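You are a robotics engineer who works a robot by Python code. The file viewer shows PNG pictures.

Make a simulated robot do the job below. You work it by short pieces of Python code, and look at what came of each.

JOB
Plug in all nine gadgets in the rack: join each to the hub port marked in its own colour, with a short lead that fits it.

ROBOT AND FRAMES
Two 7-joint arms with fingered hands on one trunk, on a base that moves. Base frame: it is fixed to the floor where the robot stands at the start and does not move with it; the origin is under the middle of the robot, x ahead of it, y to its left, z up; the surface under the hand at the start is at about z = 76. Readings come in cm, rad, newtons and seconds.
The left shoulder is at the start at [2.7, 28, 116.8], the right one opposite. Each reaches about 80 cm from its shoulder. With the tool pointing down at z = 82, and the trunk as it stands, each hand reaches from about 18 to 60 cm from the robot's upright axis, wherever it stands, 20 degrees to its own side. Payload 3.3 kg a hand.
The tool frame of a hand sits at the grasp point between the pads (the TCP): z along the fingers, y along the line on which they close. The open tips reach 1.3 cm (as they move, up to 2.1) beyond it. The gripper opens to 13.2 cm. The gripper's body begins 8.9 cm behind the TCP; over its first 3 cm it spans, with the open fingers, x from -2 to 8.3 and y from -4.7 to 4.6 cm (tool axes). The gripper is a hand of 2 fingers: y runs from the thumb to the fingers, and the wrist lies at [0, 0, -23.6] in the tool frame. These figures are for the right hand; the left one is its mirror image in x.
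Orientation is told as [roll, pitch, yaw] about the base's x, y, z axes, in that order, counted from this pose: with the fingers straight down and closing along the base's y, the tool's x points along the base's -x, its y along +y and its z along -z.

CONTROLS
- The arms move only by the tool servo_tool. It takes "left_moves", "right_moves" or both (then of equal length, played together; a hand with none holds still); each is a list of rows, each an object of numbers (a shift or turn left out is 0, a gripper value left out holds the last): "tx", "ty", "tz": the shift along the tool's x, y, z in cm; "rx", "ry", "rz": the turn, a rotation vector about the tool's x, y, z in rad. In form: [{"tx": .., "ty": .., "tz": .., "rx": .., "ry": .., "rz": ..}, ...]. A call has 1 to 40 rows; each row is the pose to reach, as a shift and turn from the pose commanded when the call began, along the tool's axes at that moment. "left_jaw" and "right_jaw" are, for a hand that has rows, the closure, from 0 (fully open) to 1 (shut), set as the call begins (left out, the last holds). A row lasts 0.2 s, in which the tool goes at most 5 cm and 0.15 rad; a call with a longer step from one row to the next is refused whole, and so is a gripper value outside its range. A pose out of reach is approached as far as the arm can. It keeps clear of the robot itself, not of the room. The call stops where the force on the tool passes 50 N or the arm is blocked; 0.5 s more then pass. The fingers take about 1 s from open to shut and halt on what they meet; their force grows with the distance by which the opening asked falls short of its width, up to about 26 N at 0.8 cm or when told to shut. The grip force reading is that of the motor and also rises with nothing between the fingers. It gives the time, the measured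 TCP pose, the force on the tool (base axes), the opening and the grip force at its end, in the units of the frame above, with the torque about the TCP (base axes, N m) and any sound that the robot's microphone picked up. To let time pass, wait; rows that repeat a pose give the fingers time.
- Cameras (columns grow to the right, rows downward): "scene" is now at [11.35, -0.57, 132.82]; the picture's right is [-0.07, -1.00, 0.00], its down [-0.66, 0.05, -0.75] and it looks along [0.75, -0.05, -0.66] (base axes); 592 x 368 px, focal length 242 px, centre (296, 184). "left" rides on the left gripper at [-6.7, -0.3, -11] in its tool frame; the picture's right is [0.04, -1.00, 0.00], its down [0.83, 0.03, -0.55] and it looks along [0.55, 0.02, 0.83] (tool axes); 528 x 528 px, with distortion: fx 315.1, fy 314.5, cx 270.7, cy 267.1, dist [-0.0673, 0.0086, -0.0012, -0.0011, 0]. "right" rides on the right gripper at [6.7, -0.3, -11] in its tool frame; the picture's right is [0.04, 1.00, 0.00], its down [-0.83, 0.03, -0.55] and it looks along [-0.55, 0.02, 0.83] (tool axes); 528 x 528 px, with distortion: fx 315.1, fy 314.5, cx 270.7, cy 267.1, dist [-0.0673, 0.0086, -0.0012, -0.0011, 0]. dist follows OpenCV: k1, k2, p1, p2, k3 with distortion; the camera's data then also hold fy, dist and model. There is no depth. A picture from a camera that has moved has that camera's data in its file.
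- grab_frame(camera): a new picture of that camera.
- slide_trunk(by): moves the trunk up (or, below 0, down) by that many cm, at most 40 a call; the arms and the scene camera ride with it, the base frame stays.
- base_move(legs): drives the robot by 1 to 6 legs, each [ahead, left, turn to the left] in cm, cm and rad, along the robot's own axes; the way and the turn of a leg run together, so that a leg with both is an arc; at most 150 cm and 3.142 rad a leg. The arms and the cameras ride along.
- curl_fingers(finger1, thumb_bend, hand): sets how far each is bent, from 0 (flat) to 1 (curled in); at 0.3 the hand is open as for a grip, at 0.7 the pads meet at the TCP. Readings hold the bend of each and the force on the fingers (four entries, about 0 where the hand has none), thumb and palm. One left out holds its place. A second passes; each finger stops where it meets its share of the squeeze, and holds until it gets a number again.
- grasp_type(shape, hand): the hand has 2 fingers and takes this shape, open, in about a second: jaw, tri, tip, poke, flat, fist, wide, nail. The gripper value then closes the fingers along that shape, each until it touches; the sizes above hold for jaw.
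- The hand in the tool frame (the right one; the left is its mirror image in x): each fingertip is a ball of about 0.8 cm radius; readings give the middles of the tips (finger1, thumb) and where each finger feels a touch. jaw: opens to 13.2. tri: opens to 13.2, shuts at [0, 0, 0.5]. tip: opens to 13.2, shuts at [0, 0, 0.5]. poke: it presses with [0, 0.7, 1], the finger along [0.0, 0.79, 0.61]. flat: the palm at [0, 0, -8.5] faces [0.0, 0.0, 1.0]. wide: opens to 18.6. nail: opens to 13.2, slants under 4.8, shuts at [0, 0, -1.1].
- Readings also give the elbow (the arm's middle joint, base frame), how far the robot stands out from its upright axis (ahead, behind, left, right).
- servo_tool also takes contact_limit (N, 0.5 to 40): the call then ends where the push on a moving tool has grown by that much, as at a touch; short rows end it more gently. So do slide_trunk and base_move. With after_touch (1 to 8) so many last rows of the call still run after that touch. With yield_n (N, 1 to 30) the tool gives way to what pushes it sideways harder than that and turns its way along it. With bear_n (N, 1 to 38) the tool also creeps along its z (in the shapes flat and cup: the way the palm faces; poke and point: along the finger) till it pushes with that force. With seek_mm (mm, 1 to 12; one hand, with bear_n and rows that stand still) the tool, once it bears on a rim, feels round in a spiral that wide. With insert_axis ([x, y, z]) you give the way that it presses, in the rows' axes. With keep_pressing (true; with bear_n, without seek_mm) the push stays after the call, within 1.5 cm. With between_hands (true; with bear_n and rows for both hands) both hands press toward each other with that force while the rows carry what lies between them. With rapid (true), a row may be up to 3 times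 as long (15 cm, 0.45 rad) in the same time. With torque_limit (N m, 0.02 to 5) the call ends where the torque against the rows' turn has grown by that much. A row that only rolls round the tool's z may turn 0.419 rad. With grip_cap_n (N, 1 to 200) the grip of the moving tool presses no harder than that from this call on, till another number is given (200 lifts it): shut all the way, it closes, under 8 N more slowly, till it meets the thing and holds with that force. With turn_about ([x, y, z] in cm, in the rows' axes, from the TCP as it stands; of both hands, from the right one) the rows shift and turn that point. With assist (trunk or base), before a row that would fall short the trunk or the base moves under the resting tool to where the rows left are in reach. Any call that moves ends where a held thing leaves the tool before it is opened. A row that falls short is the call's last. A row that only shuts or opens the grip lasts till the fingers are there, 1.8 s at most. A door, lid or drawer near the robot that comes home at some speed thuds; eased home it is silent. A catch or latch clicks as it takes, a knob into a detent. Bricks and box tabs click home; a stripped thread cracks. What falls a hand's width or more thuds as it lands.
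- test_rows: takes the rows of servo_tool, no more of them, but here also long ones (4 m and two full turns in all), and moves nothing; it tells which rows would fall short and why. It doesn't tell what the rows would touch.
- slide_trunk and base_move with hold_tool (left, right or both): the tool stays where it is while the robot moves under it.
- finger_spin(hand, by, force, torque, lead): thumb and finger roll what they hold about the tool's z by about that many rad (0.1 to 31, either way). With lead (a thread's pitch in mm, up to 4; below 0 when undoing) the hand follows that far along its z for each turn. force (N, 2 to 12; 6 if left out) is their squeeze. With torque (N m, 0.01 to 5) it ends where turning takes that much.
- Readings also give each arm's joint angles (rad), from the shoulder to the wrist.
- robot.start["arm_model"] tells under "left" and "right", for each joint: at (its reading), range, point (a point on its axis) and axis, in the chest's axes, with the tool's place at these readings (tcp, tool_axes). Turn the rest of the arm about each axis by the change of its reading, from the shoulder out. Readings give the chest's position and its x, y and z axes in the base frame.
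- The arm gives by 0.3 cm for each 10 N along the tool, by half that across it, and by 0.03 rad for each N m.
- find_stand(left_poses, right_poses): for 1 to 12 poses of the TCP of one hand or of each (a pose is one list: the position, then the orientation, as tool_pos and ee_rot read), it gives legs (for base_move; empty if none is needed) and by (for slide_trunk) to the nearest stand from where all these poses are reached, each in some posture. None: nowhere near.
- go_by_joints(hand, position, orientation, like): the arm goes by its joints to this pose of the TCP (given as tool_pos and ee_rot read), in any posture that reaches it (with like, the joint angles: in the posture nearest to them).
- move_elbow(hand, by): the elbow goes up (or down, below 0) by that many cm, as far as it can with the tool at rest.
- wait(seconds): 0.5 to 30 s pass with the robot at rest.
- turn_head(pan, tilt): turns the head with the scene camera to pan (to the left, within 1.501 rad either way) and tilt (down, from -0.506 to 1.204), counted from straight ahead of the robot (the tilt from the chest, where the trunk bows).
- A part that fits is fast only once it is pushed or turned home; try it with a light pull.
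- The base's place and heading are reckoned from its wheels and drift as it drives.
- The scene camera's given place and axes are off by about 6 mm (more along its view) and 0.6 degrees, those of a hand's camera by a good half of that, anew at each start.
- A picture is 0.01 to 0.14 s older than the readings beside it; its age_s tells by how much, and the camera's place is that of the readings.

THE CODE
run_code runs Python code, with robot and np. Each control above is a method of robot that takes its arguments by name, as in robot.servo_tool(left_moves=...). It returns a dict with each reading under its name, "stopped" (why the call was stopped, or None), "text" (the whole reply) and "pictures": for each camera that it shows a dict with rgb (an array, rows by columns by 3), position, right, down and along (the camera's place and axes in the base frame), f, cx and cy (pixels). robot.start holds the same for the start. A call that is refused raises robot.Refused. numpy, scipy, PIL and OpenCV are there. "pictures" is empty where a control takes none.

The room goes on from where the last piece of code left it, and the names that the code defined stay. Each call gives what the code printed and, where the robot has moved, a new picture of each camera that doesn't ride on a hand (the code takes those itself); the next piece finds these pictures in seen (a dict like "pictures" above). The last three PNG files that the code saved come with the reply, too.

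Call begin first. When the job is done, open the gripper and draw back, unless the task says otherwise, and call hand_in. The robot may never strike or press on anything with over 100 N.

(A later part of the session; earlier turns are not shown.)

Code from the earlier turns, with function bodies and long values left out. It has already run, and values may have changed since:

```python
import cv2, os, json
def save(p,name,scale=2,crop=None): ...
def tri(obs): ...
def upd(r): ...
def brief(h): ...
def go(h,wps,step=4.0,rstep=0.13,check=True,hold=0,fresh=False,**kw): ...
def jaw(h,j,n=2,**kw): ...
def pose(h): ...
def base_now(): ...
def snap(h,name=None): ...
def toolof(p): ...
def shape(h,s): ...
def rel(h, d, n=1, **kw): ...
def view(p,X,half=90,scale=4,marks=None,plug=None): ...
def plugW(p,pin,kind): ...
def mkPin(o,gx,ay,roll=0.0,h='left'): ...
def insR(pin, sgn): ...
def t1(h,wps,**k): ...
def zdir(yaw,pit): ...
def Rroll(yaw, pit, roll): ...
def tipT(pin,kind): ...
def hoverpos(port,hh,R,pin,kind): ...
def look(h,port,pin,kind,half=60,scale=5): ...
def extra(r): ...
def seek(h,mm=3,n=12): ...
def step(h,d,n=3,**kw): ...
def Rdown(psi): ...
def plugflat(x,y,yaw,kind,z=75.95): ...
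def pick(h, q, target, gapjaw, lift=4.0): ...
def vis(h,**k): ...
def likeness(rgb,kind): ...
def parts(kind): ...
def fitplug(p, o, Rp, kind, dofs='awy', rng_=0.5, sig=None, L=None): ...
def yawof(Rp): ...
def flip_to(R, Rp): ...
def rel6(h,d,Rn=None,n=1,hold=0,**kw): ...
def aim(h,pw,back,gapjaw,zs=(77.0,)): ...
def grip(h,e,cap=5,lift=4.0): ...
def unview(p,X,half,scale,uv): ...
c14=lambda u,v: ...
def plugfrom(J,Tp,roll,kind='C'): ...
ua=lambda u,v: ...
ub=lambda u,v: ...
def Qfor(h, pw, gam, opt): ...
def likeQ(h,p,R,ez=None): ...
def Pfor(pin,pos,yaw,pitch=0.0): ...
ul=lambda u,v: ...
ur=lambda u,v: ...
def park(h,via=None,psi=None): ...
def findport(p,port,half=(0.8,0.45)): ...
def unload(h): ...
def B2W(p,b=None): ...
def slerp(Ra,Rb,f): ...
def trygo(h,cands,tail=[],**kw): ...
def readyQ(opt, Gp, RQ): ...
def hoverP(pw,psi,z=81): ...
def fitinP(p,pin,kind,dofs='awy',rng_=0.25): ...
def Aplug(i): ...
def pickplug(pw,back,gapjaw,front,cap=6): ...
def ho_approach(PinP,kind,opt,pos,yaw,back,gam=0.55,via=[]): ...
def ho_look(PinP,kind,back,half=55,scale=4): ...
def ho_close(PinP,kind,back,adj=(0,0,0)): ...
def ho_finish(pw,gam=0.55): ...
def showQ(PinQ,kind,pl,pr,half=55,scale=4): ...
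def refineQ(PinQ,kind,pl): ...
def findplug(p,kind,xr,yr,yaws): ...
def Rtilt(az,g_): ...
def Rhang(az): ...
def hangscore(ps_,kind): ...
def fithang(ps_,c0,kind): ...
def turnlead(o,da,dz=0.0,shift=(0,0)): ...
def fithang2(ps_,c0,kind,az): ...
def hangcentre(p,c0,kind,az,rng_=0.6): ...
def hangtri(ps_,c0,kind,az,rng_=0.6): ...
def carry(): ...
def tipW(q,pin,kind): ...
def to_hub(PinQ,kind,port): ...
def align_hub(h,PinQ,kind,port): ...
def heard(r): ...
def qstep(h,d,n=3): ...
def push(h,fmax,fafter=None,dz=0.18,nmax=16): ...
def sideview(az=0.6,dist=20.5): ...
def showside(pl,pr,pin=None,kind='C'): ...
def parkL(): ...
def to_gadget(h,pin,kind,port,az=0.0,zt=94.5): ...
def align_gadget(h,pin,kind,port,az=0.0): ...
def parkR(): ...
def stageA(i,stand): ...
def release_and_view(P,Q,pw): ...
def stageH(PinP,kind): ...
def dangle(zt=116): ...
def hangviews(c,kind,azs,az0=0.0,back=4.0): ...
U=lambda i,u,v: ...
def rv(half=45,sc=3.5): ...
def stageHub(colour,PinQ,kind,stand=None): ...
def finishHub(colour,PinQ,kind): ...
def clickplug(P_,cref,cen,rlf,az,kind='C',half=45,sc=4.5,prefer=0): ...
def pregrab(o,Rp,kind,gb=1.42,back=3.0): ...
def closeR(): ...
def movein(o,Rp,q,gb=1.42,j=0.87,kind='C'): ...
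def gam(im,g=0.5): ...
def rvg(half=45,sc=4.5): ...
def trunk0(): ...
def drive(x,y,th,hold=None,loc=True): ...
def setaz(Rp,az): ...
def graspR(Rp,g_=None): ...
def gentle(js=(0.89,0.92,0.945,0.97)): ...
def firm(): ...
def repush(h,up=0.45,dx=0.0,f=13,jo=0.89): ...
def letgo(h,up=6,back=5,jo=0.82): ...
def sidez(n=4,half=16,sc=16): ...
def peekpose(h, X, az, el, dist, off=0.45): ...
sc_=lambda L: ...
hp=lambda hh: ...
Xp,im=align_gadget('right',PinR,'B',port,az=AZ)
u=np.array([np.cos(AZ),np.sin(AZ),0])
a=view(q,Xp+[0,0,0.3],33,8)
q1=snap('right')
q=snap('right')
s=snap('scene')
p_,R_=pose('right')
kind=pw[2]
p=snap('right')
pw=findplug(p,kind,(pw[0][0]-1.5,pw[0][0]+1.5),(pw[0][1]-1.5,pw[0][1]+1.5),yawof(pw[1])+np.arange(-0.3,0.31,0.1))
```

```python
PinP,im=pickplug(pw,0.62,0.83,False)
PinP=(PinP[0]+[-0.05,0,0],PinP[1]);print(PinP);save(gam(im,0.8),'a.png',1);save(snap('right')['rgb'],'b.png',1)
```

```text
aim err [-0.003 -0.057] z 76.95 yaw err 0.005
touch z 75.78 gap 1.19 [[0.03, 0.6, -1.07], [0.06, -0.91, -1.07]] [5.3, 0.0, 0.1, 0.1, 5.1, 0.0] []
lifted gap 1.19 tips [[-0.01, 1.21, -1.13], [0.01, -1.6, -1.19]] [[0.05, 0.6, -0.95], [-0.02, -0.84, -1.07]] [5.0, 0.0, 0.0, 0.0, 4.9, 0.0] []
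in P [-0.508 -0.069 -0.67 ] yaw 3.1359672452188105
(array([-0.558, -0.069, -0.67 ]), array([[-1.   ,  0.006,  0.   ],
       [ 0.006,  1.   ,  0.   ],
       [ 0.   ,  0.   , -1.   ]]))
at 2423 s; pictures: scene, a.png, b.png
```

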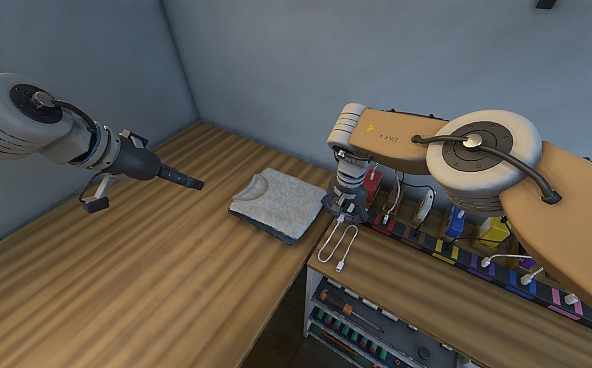

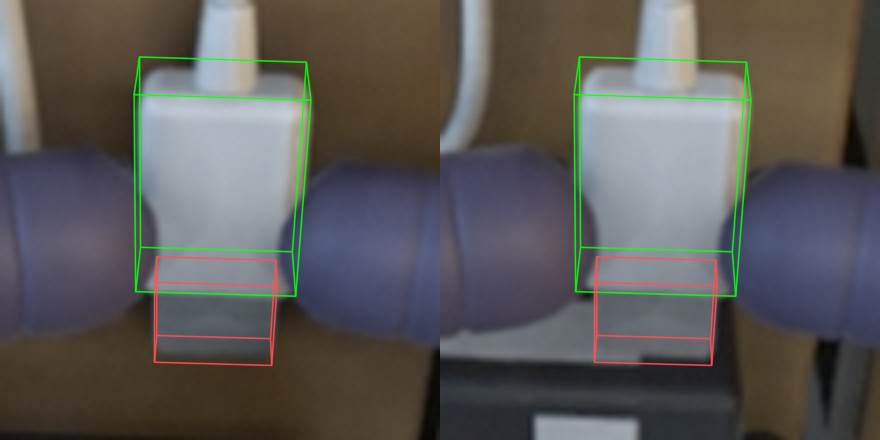

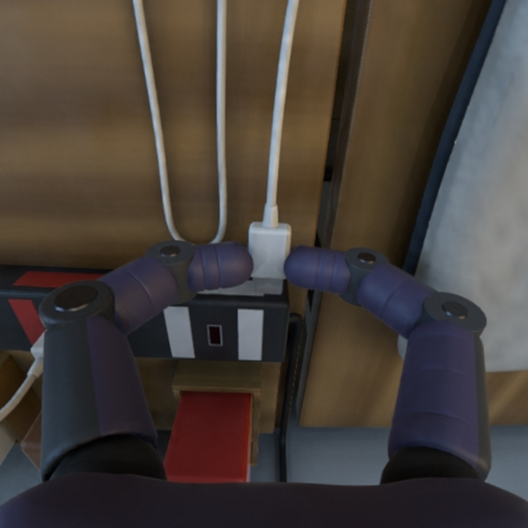

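```python
p_,R_=pose('right')
assert trygo('right',[[(p_+[-1,-0.5,4],R_),(p_+[-2.5,-2,8],R_)]],step=0.8)
drive(5.2,19,0.33)
r=upd(robot.wait(seconds=0.5));print(r['right_finger_gap'],r.get('right_touch'))
p=snap('right');im0=view(p,toolof(p)[0]+[0,0,0.6],55,4,None,plugW(p,PinP,kind));save(im0,'b.png',1)
```

```text
W corr [-0.115 -0.142 -0.004] [('scene', 198), ('left', 78), ('right', 47)]
base [ 5.137 19.142  0.329]
1.19 [[-0.01, 0.62, -1.01], [-0.02, -0.93, -1.0]]
at 2428 s; pictures: scene, b.png
```

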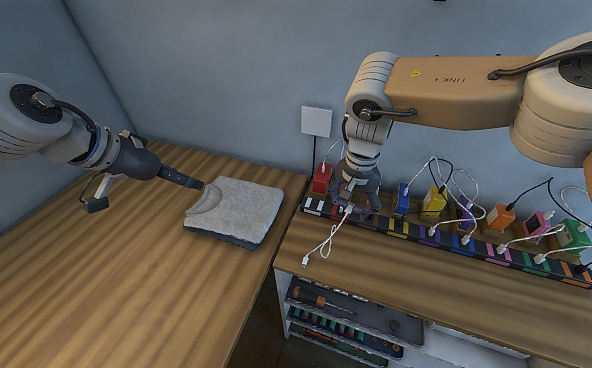

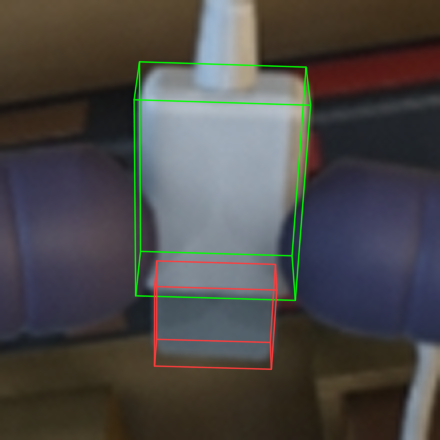

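```python
pw,im=ho_approach(PinP,kind,2,B2W([45.5,-11,89.5]),base_now()[2]-0.3,1.35,via=[(pose('right')[0]+[-0.3,0,1],pose('right')[1])])
save(im,'a.png',1)
s=snap('scene');save(view(s,[48,24,82],66,5),'b.png',1)
```

```text
at 2437 s; pictures: scene, a.png, b.png
```

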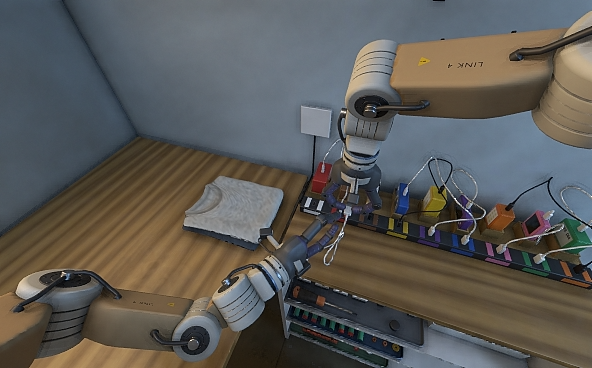

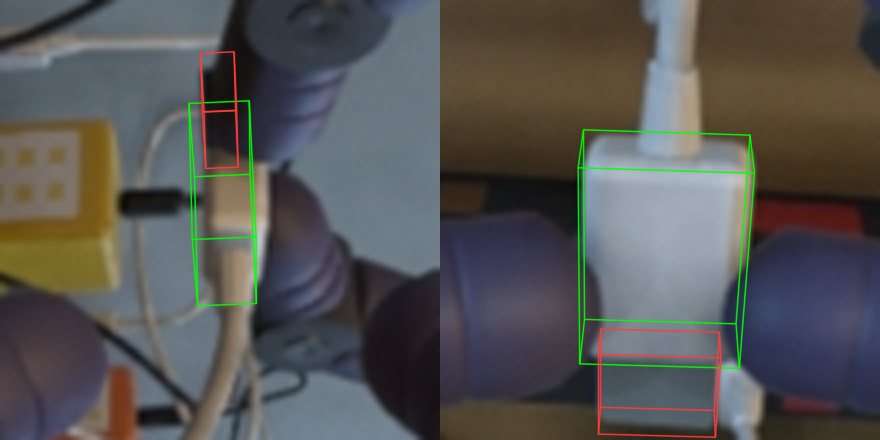

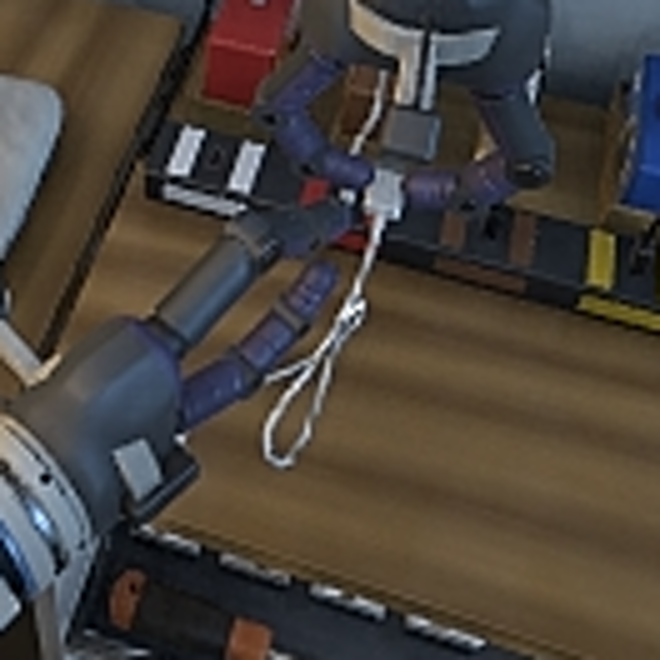

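```python
ok,pw=ho_close(PinP,kind,1.35);print(ok)
if ok:
    PinQ,pl,pr=ho_finish(pw);PinQ=refineQ(PinQ,kind,pl);save(showQ(PinQ,kind,pl,pr),'b.png',1);print(PinQ)
    pc,ps=dangle()
    c0=B2W([44,-10.5,80])
    save(np.hstack([view(pc,c0,100,3),view(ps,c0,50,6)]),'a.png',1)
```

```text
grip pt rel plug [-1.425 -0.05   0.115]
Q gap 0.54 touch [[0.02, 0.47, 0.49], [-0.08, -0.43, 0.45]] [7.2, 0.1, 0.1, 0.0, 7.0, 0.1] F [0.54, -0.24, 0.06] P gap 1.19
True
left gap 0.53 [[0.03, 0.94, 0.44], [0.06, -0.71, 0.3]] [[0.02, 0.53, 0.44], [0.01, -0.34, 0.43]] [23.9, 0.0, 0.1, 0.1, 23.7, 0.0] []
PinQ [-0.767 -0.061  1.677] gam 0.549 ay -0.043
refine dy -0.05 slope 0.00 a [-0.522 -0.043  0.852]
(array([-0.766, -0.111,  1.675]), array([[-0.522,  0.853, -0.023],
       [-0.043,  0.   ,  0.999],
       [ 0.852,  0.522,  0.037]]))
at 2467 s; pictures: scene, b.png, a.png
```

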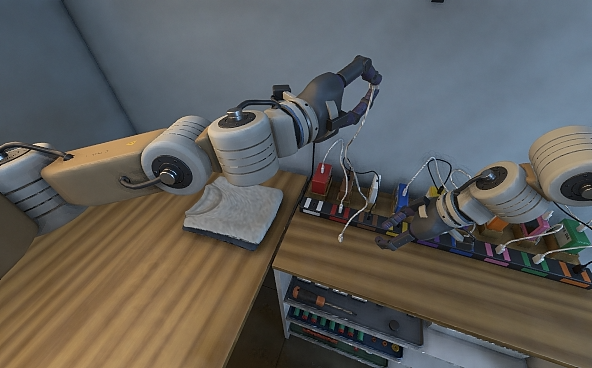

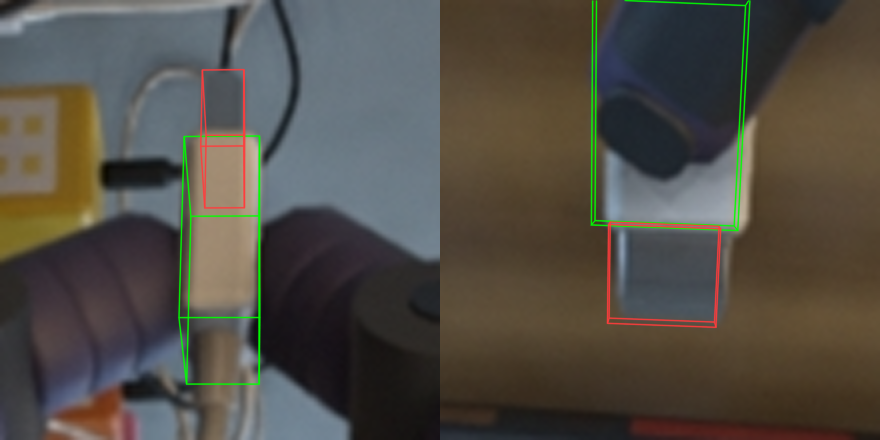

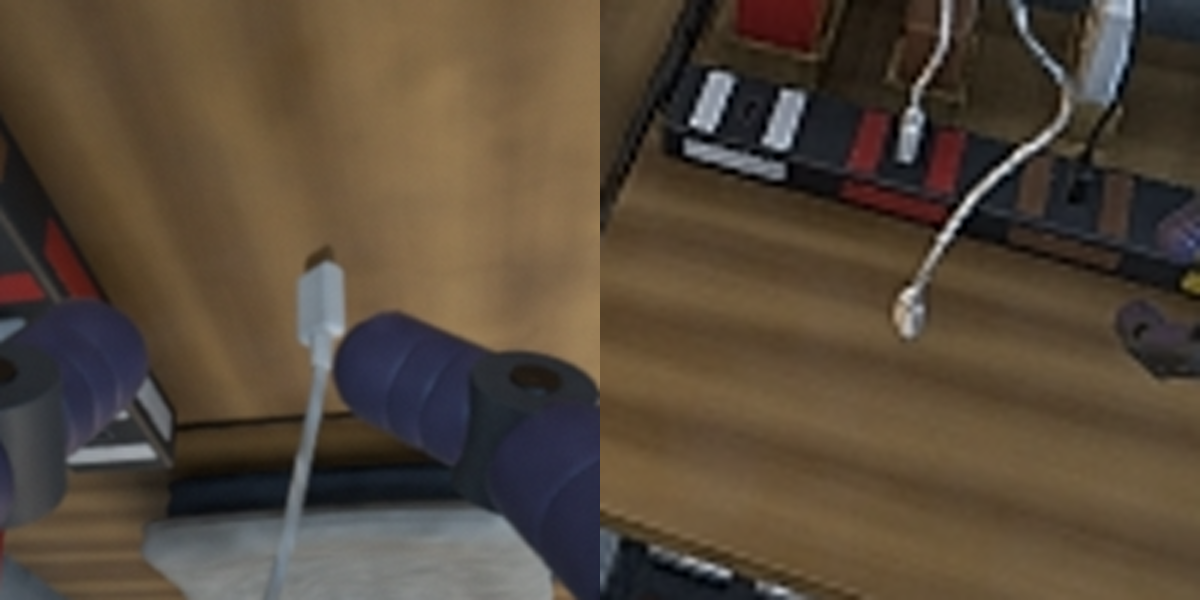

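```python
PinQ=(PinQ[0]-PinQ[1][:,1]*0.08,PinQ[1])
c,e=tri([(pc,unview(pc,c0,100,3,(321,302))),(ps,unview(ps,c0,50,6,(309,311)))]);print(c,e)
upd(robot.wait(seconds=20))
c2=c-[0,0,0.2]
P_=hangviews(c2,'C',[1.5,0.9,0.25],back=4.0)
save(np.hstack([view(p,c2,45,4.5) for p in P_]),'b.png',1);save(P_[2]['rgb'],'a.png',1)
```

```text
[49.725 23.308 80.157] [array([-0.9,  0.8]), array([0. , 0.4])]
at 2493 s; pictures: scene, b.png, a.png
```

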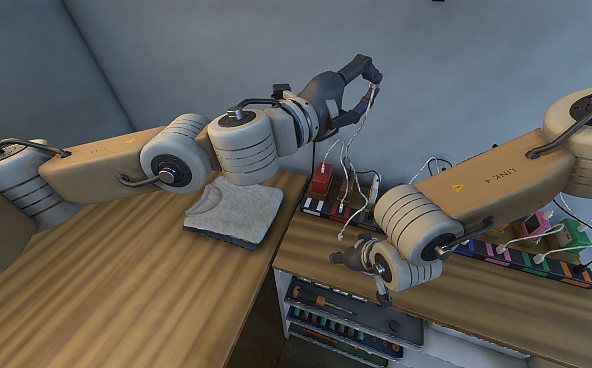

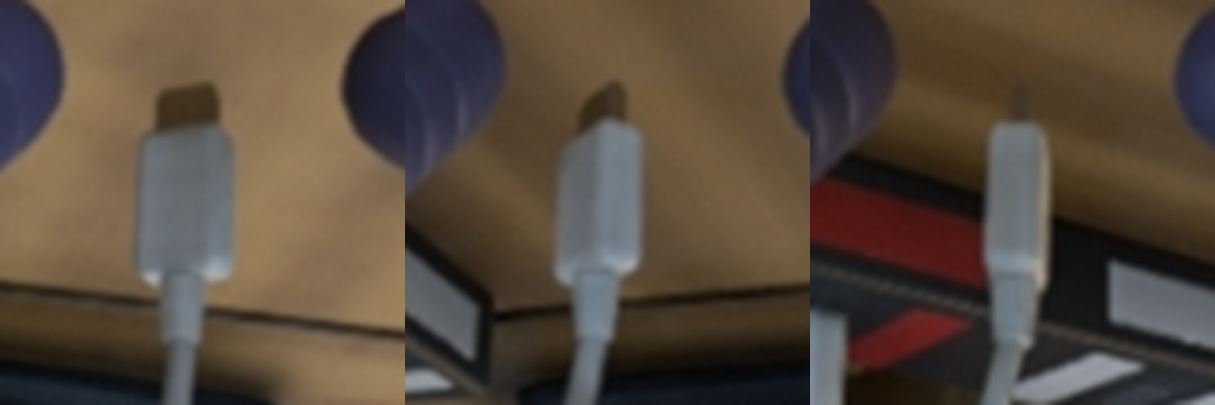

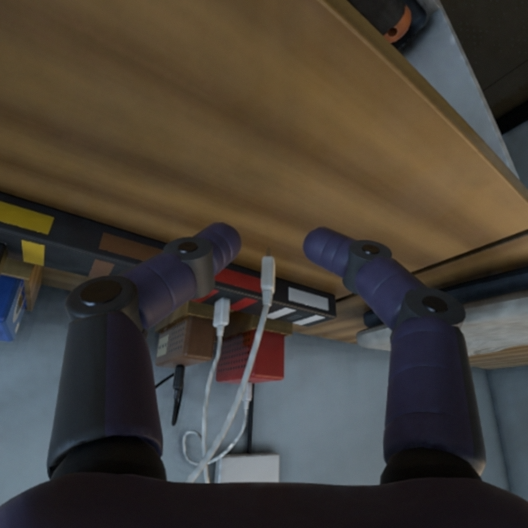

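```python
o,Rp=clickplug(P_,c2,[(186,204),(600,202),(1017,205)],[(181,342),(593,341),(1011,343)],base_now()[2]+0.34,kind='C',prefer=2)
save(np.hstack([view(p,c2,45,4.5,None,(o,Rp,'C')) for p in P_]),'b.png',1)
GG=0.55
q,im=pregrab(o,Rp,'C',gb=1.3,back=2.0)
q,im2=movein(o-Rp[:,1]*0.12,Rp,q,gb=1.3,j=0.86,kind='C')
upd(robot.wait(seconds=8));q=vis('right');tv,Rv=toolof(q);print(Rv.T@(o-tv))
save(np.hstack([im,view(q,o-Rp[:,0],45,4.5,None,(o,Rp,'C')),rvg()]),'a.png',1)
s,im=sidez();save(im,'c.png',1)
```

```text
[49.929 23.451 79.851] [array([-0. , -0.7]), array([0.3, 0.4]), array([-0.1,  0.3])] [49.947 23.446 81.698] [array([-0.1, -0.7]), array([0.4, 0. ]), array([-0.1,  0.7])] 1.8464282381691823
axis [-0.01   0.003 -1.   ]
[]
in tool [0.639 0.032 1.667]
[0.536 0.029 1.732]
at 2506 s; pictures: scene, b.png, a.png, c.png
```

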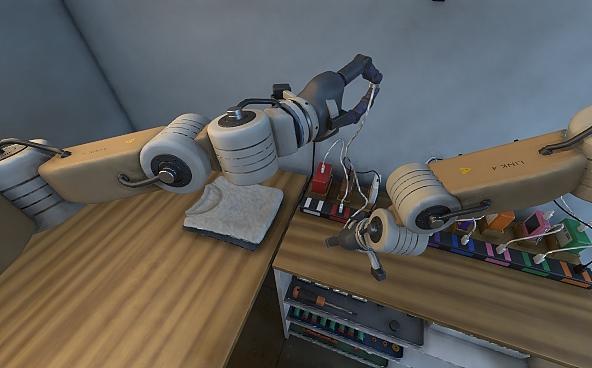

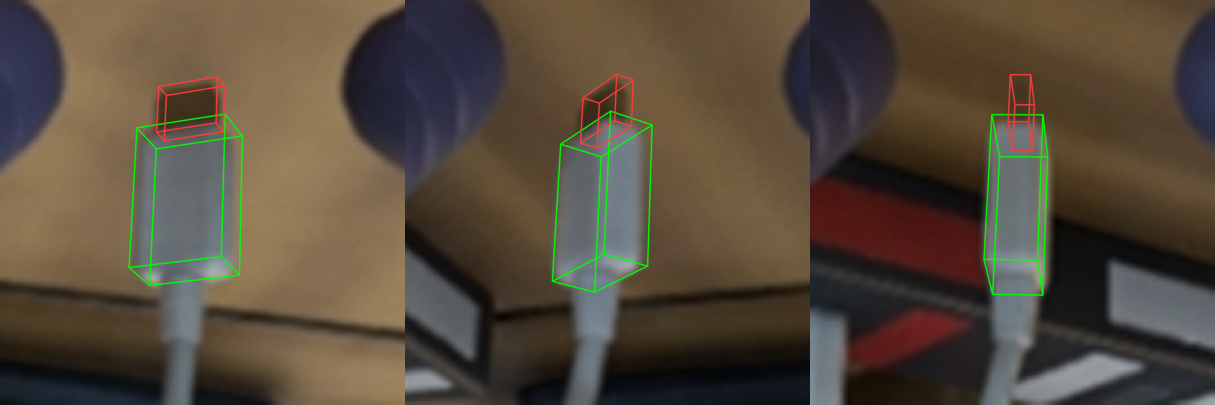

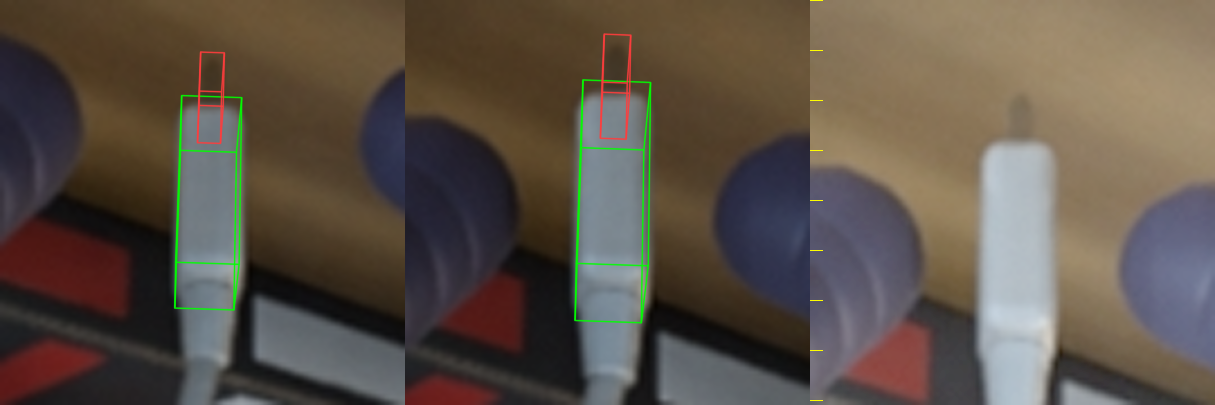

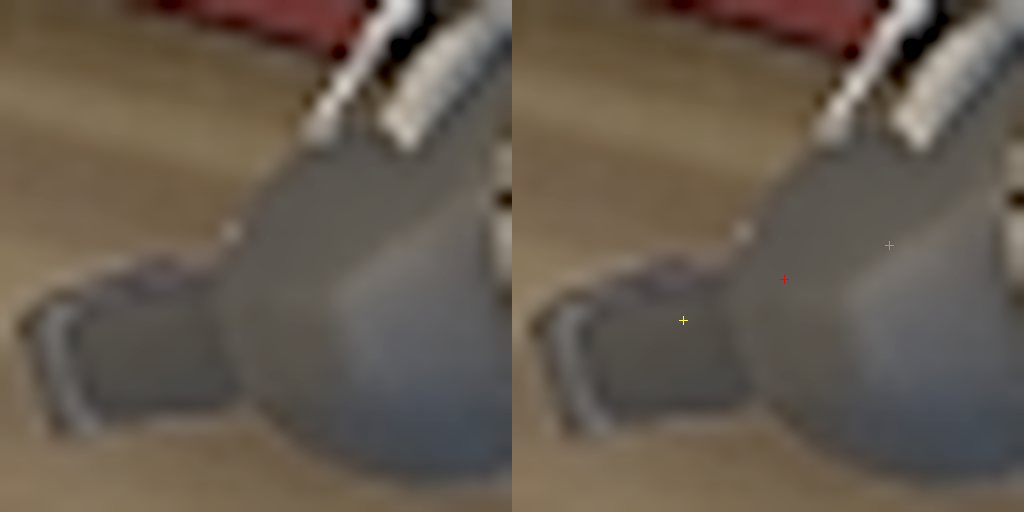

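```python
rel('right',-Rp[:,1]*0.15,hold=4)
a=gentle((0.89,0.918));upd(robot.wait(seconds=6));save(np.hstack([a,rvg()]),'a.png',1)
```

```text
0.89 1.41 0.0 0.1 None
0.918 1.02 0.0 0.0 None
at 2516 s; pictures: scene, a.png
```

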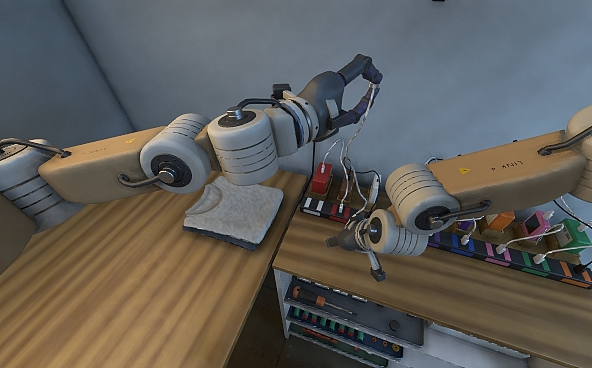

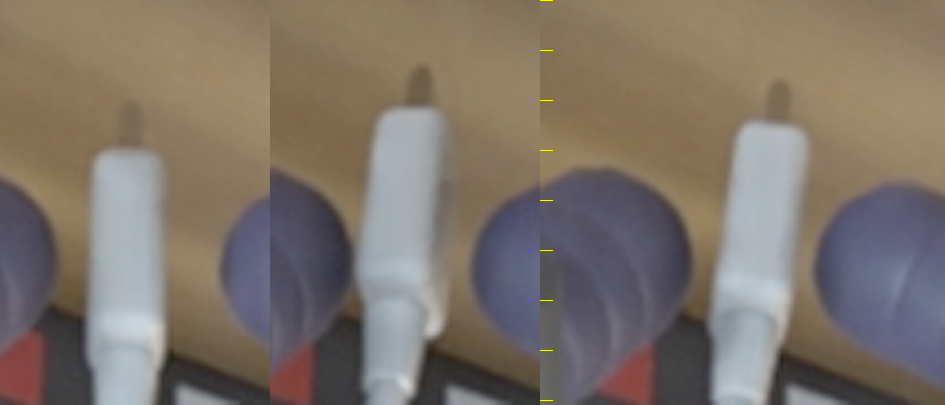

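```python
upd(robot.wait(seconds=8));q=snap('right');a=rvg();upd(robot.wait(seconds=0.6));b=rvg()
save(gam(q['rgb'],0.7),'a.png',1.6);save(np.hstack([a,b]),'b.png',1)
```

```text
at 2529 s; pictures: scene, a.png, b.png
```

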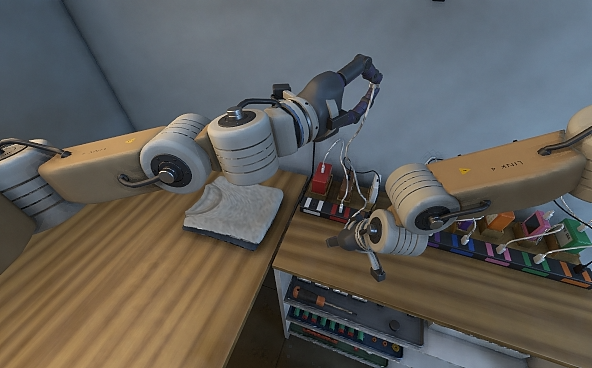

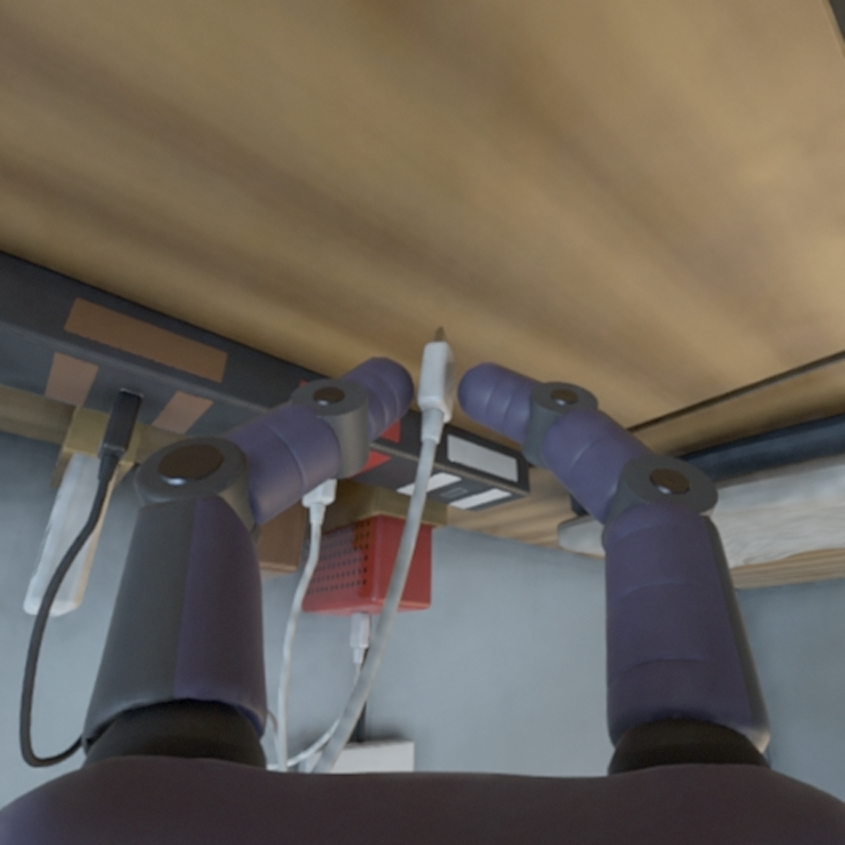

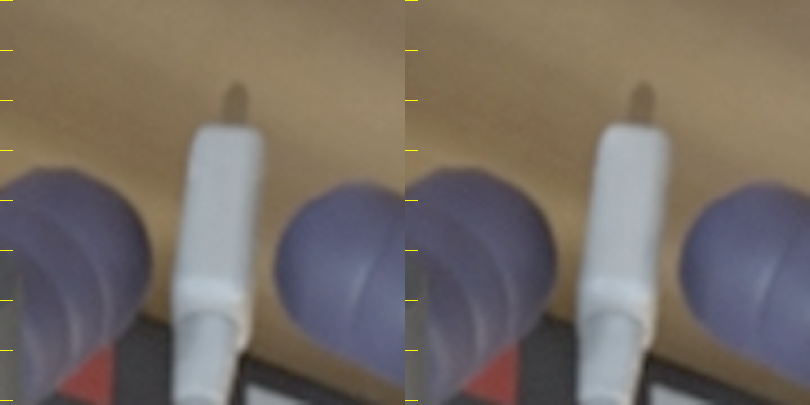

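```python
p_,R_=pose('right');Gp=p_+R_@np.array([0,0,0.48])
Rn=rexp(-0.07*Rp[:,1])@R_ if 'rexp' in globals() else None
from scipy.spatial.transform import Rotation as Rot
# turn so that the plug's front (toward tool +y now) lines up: rotate about the approach direction
a_t=R_@np.array([np.sin(0.5),0,np.cos(0.5)]);ax=np.cross(a_t,R_[:,1]);Rn=Rot.from_rotvec(ax*0.07).as_matrix()@R_
rel6('right',Gp+Rp[:,0]*0.3-Rn@np.array([0,0,0.48])-p_,Rn,n=3,hold=4)
upd(robot.wait(seconds=3));a=rvg();save(a,'a.png',1.2)
```

```text
at 2537 s; pictures: scene, a.png
```

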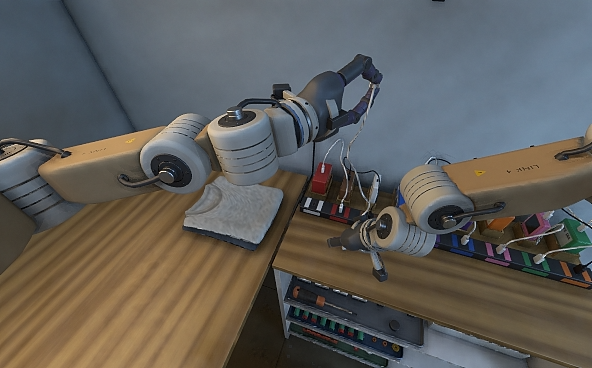

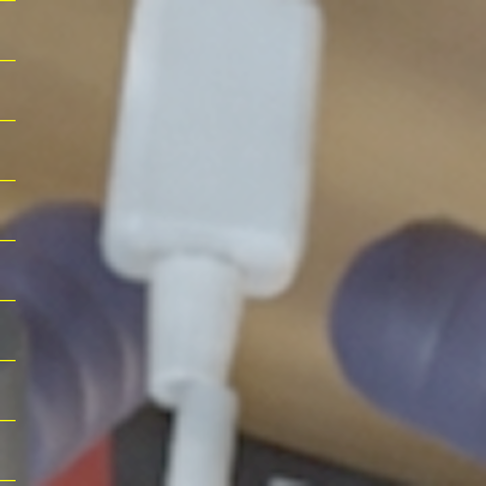

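```python
jaw('right',0.78,n=3,grip_cap_n=200)
upd(robot.wait(seconds=1))
w=Rp[:,1]*[1,1,0];rel('right',-w*5+[0,0,1.5],n=6,hold=2)
upd(robot.wait(seconds=30))
c2=o-Rp[:,0]*0.97-[0,0,0.3]
P_=hangviews(c2,'C',[0.3,1.0,1.6],back=4.5)
save(np.hstack([view(p,c2,45,4.5) for p in P_]),'b.png',1)
```

```text
at 2579 s; pictures: scene, b.png
```

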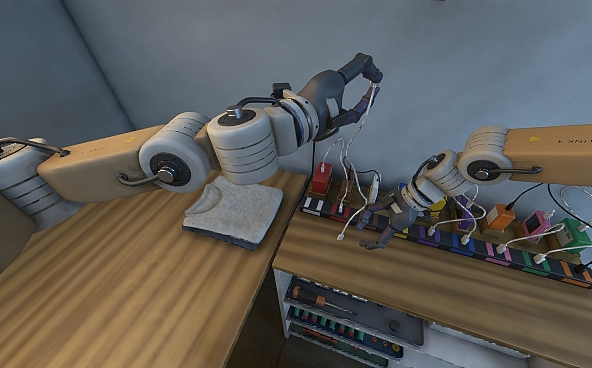

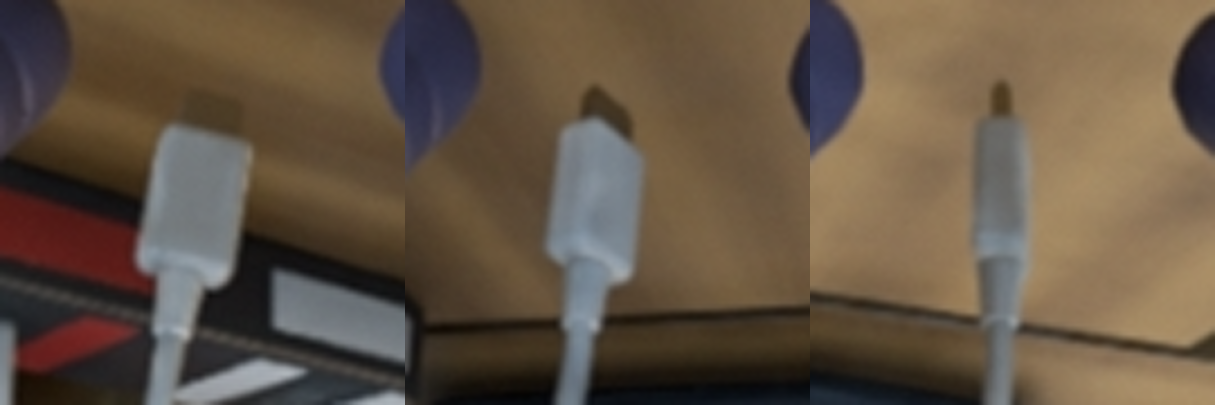

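```python
o,Rp=clickplug(P_,c2,[(194,207),(594,200),(1002,196)],[(172,335),(580,327),(999,324)],base_now()[2]+1.65,kind='C',prefer=2)
GG=0.55
q,im=pregrab(o,Rp,'C',gb=1.3,back=1.0)
q,im2=movein(o-Rp[:,1]*0.35,Rp,q,gb=1.3,j=0.86,kind='C')
upd(robot.wait(seconds=6));q=vis('right');tv,Rv=toolof(q);print(Rv.T@(o-tv))
save(np.hstack([im,view(q,o-Rp[:,0],45,4.5,None,(o,Rp,'C')),rvg()]),'a.png',1)
s,im=sidez();save(im,'c.png',1)
```

```text
[50.142 23.402 79.435] [array([ 0.1, -0.5]), array([-0.4,  0.3]), array([0.2, 0.2])] [50.213 23.186 81.234] [array([ 0.3, -0.1]), array([-0.5,  0.3]), array([ 0.3, -0.2])] 1.8137516582647166
axis [-0.039  0.119 -0.992]
[]
in tool [0.597 0.029 1.653]
[0.306 0.035 1.822]
at 2589 s; pictures: scene, a.png, c.png
```

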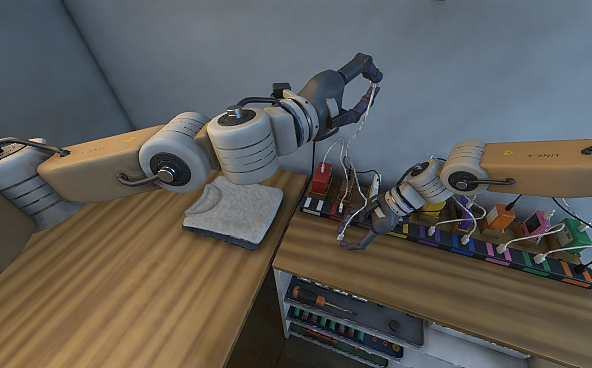

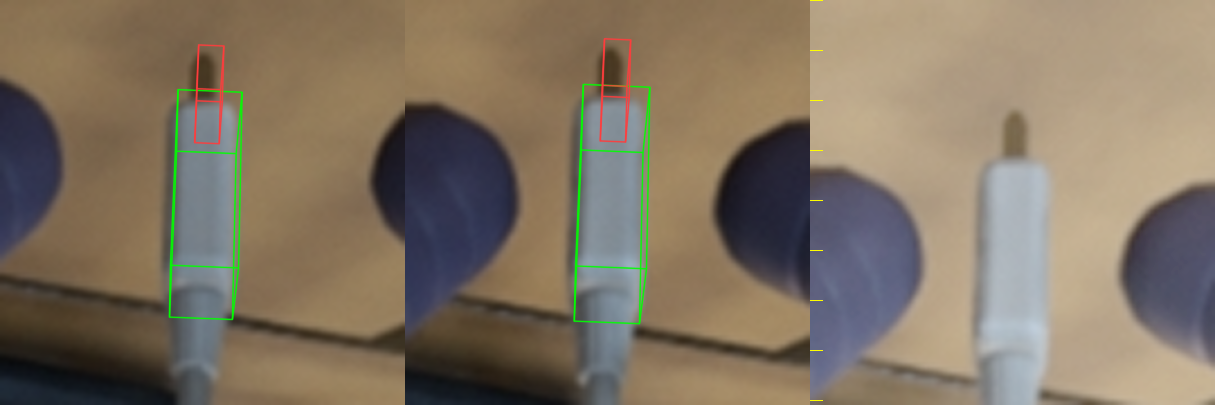

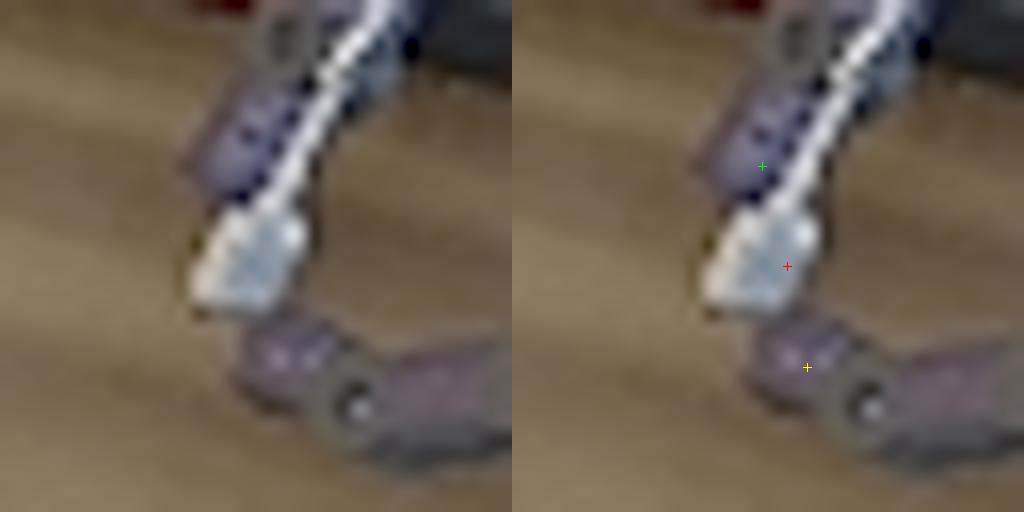

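```python
Rr=pose('right')[1];rel('right',-Rr[:,1]*0.06+Rp[:,1]*0.12-Rp[:,0]*0.1,hold=4)
upd(robot.wait(seconds=3));a=rvg()[:,70:340]
b=gentle((0.895,0.92));upd(robot.wait(seconds=2));save(np.hstack([a,b,rvg()[:,70:340]]),'a.png',1)
s,im=sidez();save(im,'c.png',1)
```

```text
0.895 1.28 0.0 0.0 None
0.92 0.99 0.1 0.0 None
at 2598 s; pictures: scene, a.png, c.png
```

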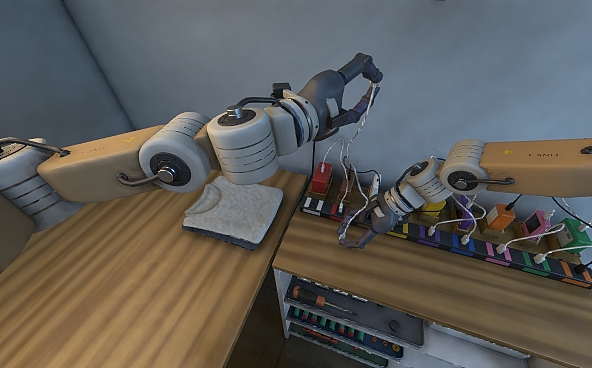

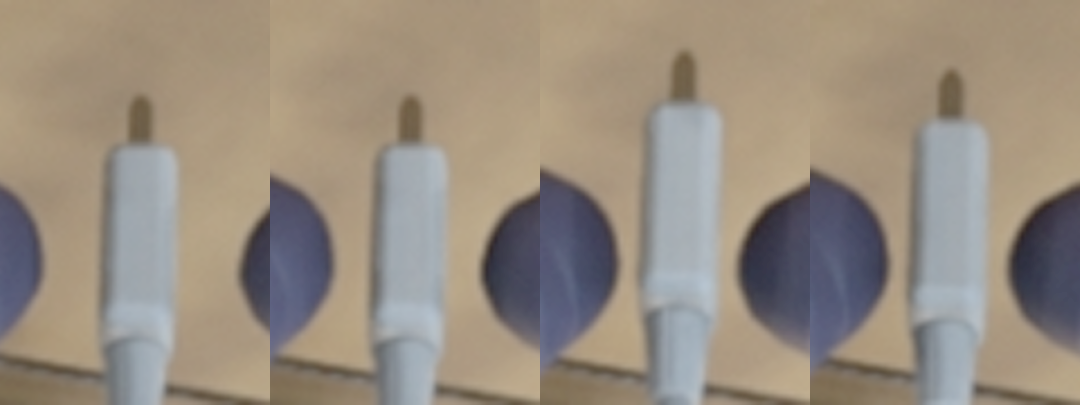

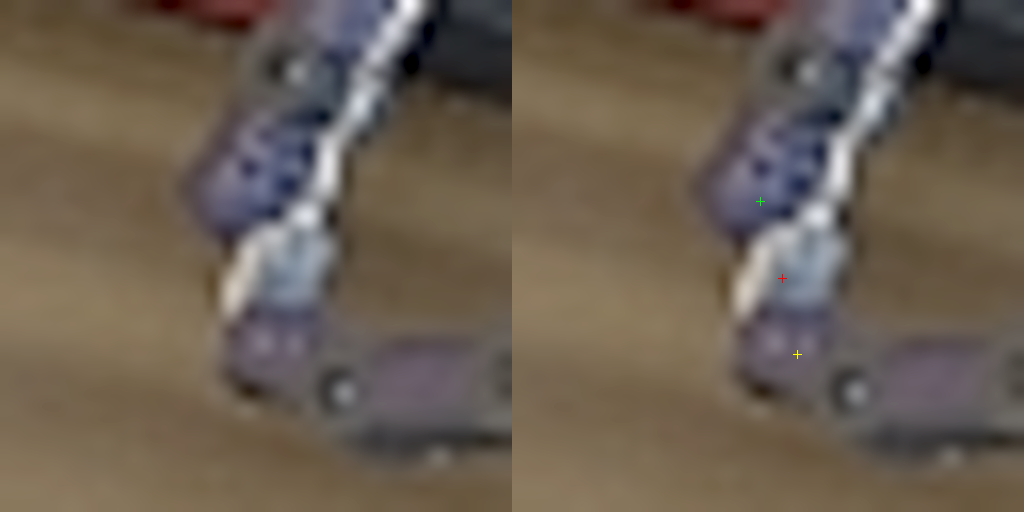

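```python
upd(robot.wait(seconds=25));ims=[]
for i in range(3):
    ims.append(rvg()[:,70:340]);upd(robot.wait(seconds=0.5))
save(np.hstack(ims),'a.png',1);s,im=sidez();save(im,'c.png',1)
```

```text
at 2625 s; pictures: scene, a.png, c.png
```

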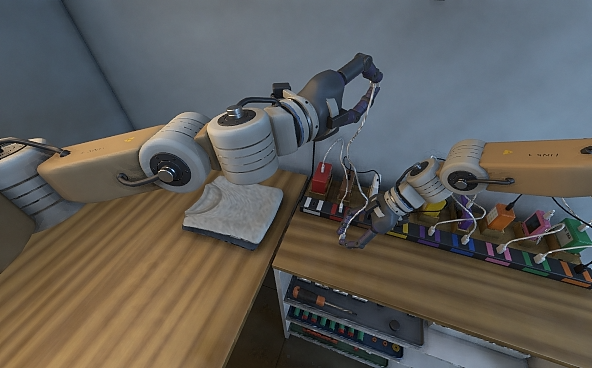

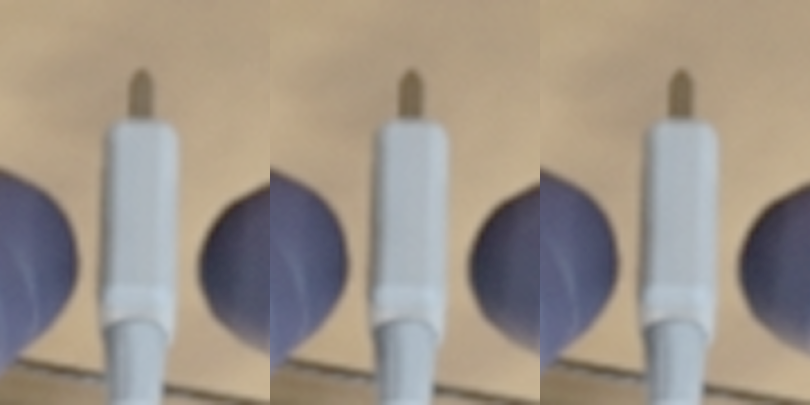

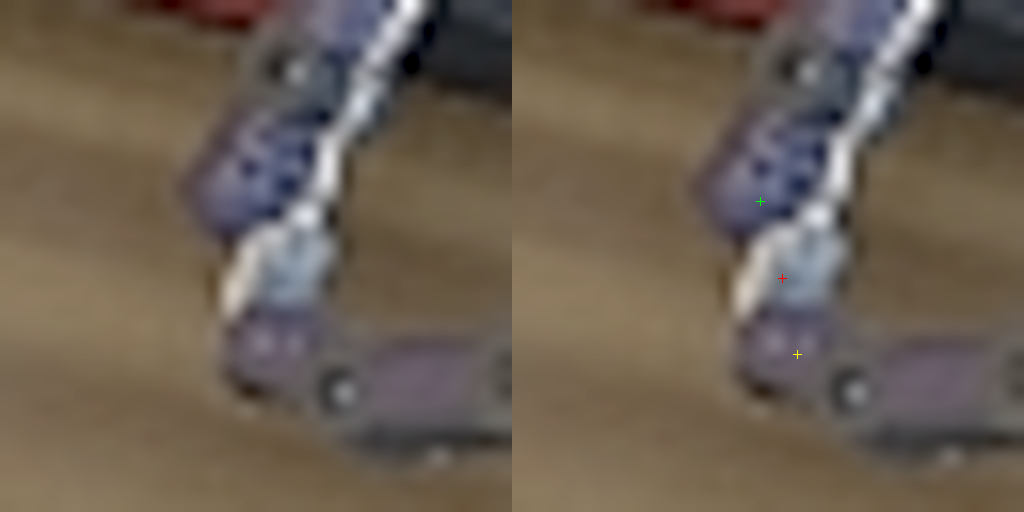

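```python
rel('right',-Rp[:,1]*0.3,n=2,hold=4);upd(robot.wait(seconds=5))
save(rvg(),'a.png',1);s,im=sidez();save(im,'c.png',1)
```

```text
at 2632 s; pictures: scene, a.png, c.png
```

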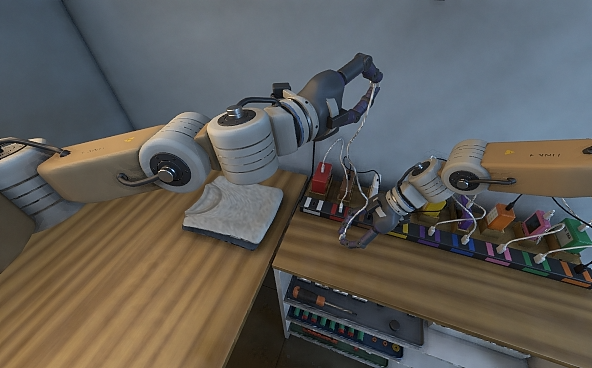

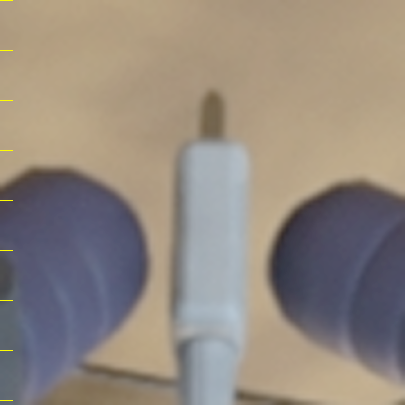

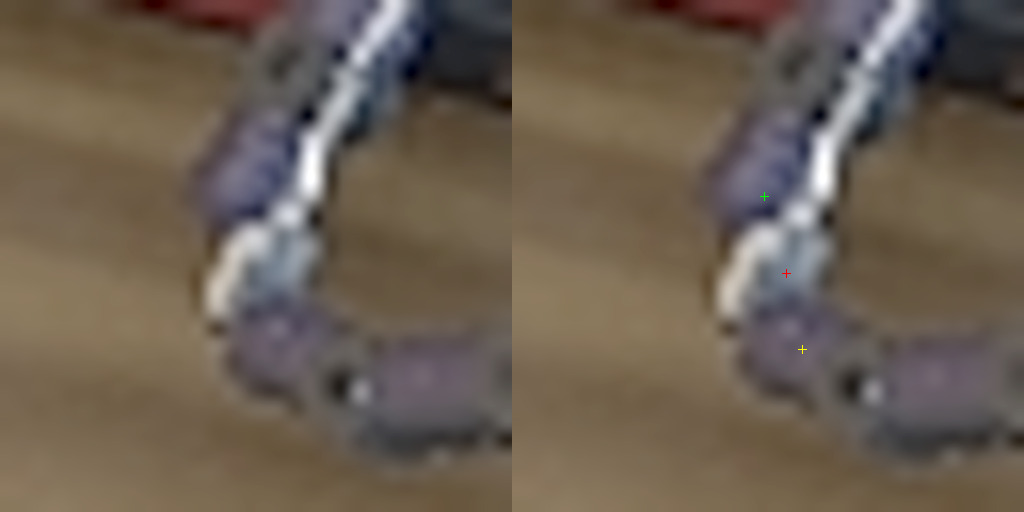

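```python
a=gentle((0.968,));upd(robot.wait(seconds=1));b=rvg()[:,70:340];c_=gentle((1.0,))
save(np.hstack([a,b,c_]),'a.png',1.2)
```

```text
0.968 0.74 1.2 1.2 [[0.01, 0.43, 0.47], [-0.02, -0.26, 0.32]]
1.0 0.74 1.2 1.2 [[0.04, 0.41, 0.47], [-0.02, -0.32, 0.35]]
at 2635 s; pictures: scene, a.png
```

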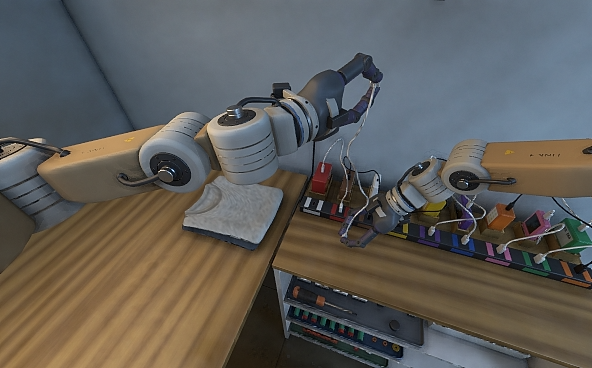

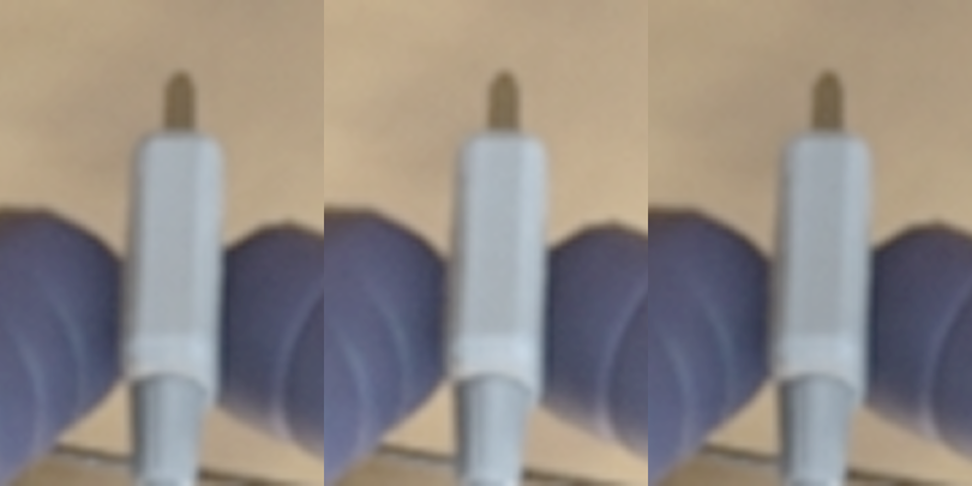

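```python
s,im=sidez();save(im,'c.png',1)
ims=[]
for f in(5,9,22):
    r=jaw('right',1.0,n=4,grip_cap_n=f);print(r['right_finger_gap'],r.get('right_touch'),r['right_finger forces']);ims.append(rvg())
save(np.hstack(ims),'a.png',1)
```

```text
0.51 [[0.04, 0.34, 0.42], [0.06, -0.22, 0.42]] [3.1, 0.0, 0.0, 0.1, 3.1, 0.0]
0.53 [[0.03, 0.42, 0.42], [-0.03, -0.39, 0.38]] [7.3, 0.0, 0.0, 0.0, 7.2, 0.1]
0.4 [[0.01, 0.35, 0.42], [-0.03, -0.26, 0.46]] [18.5, 0.0, 0.0, 0.0, 18.5, 0.0]
at 2638 s; pictures: scene, c.png, a.png
```

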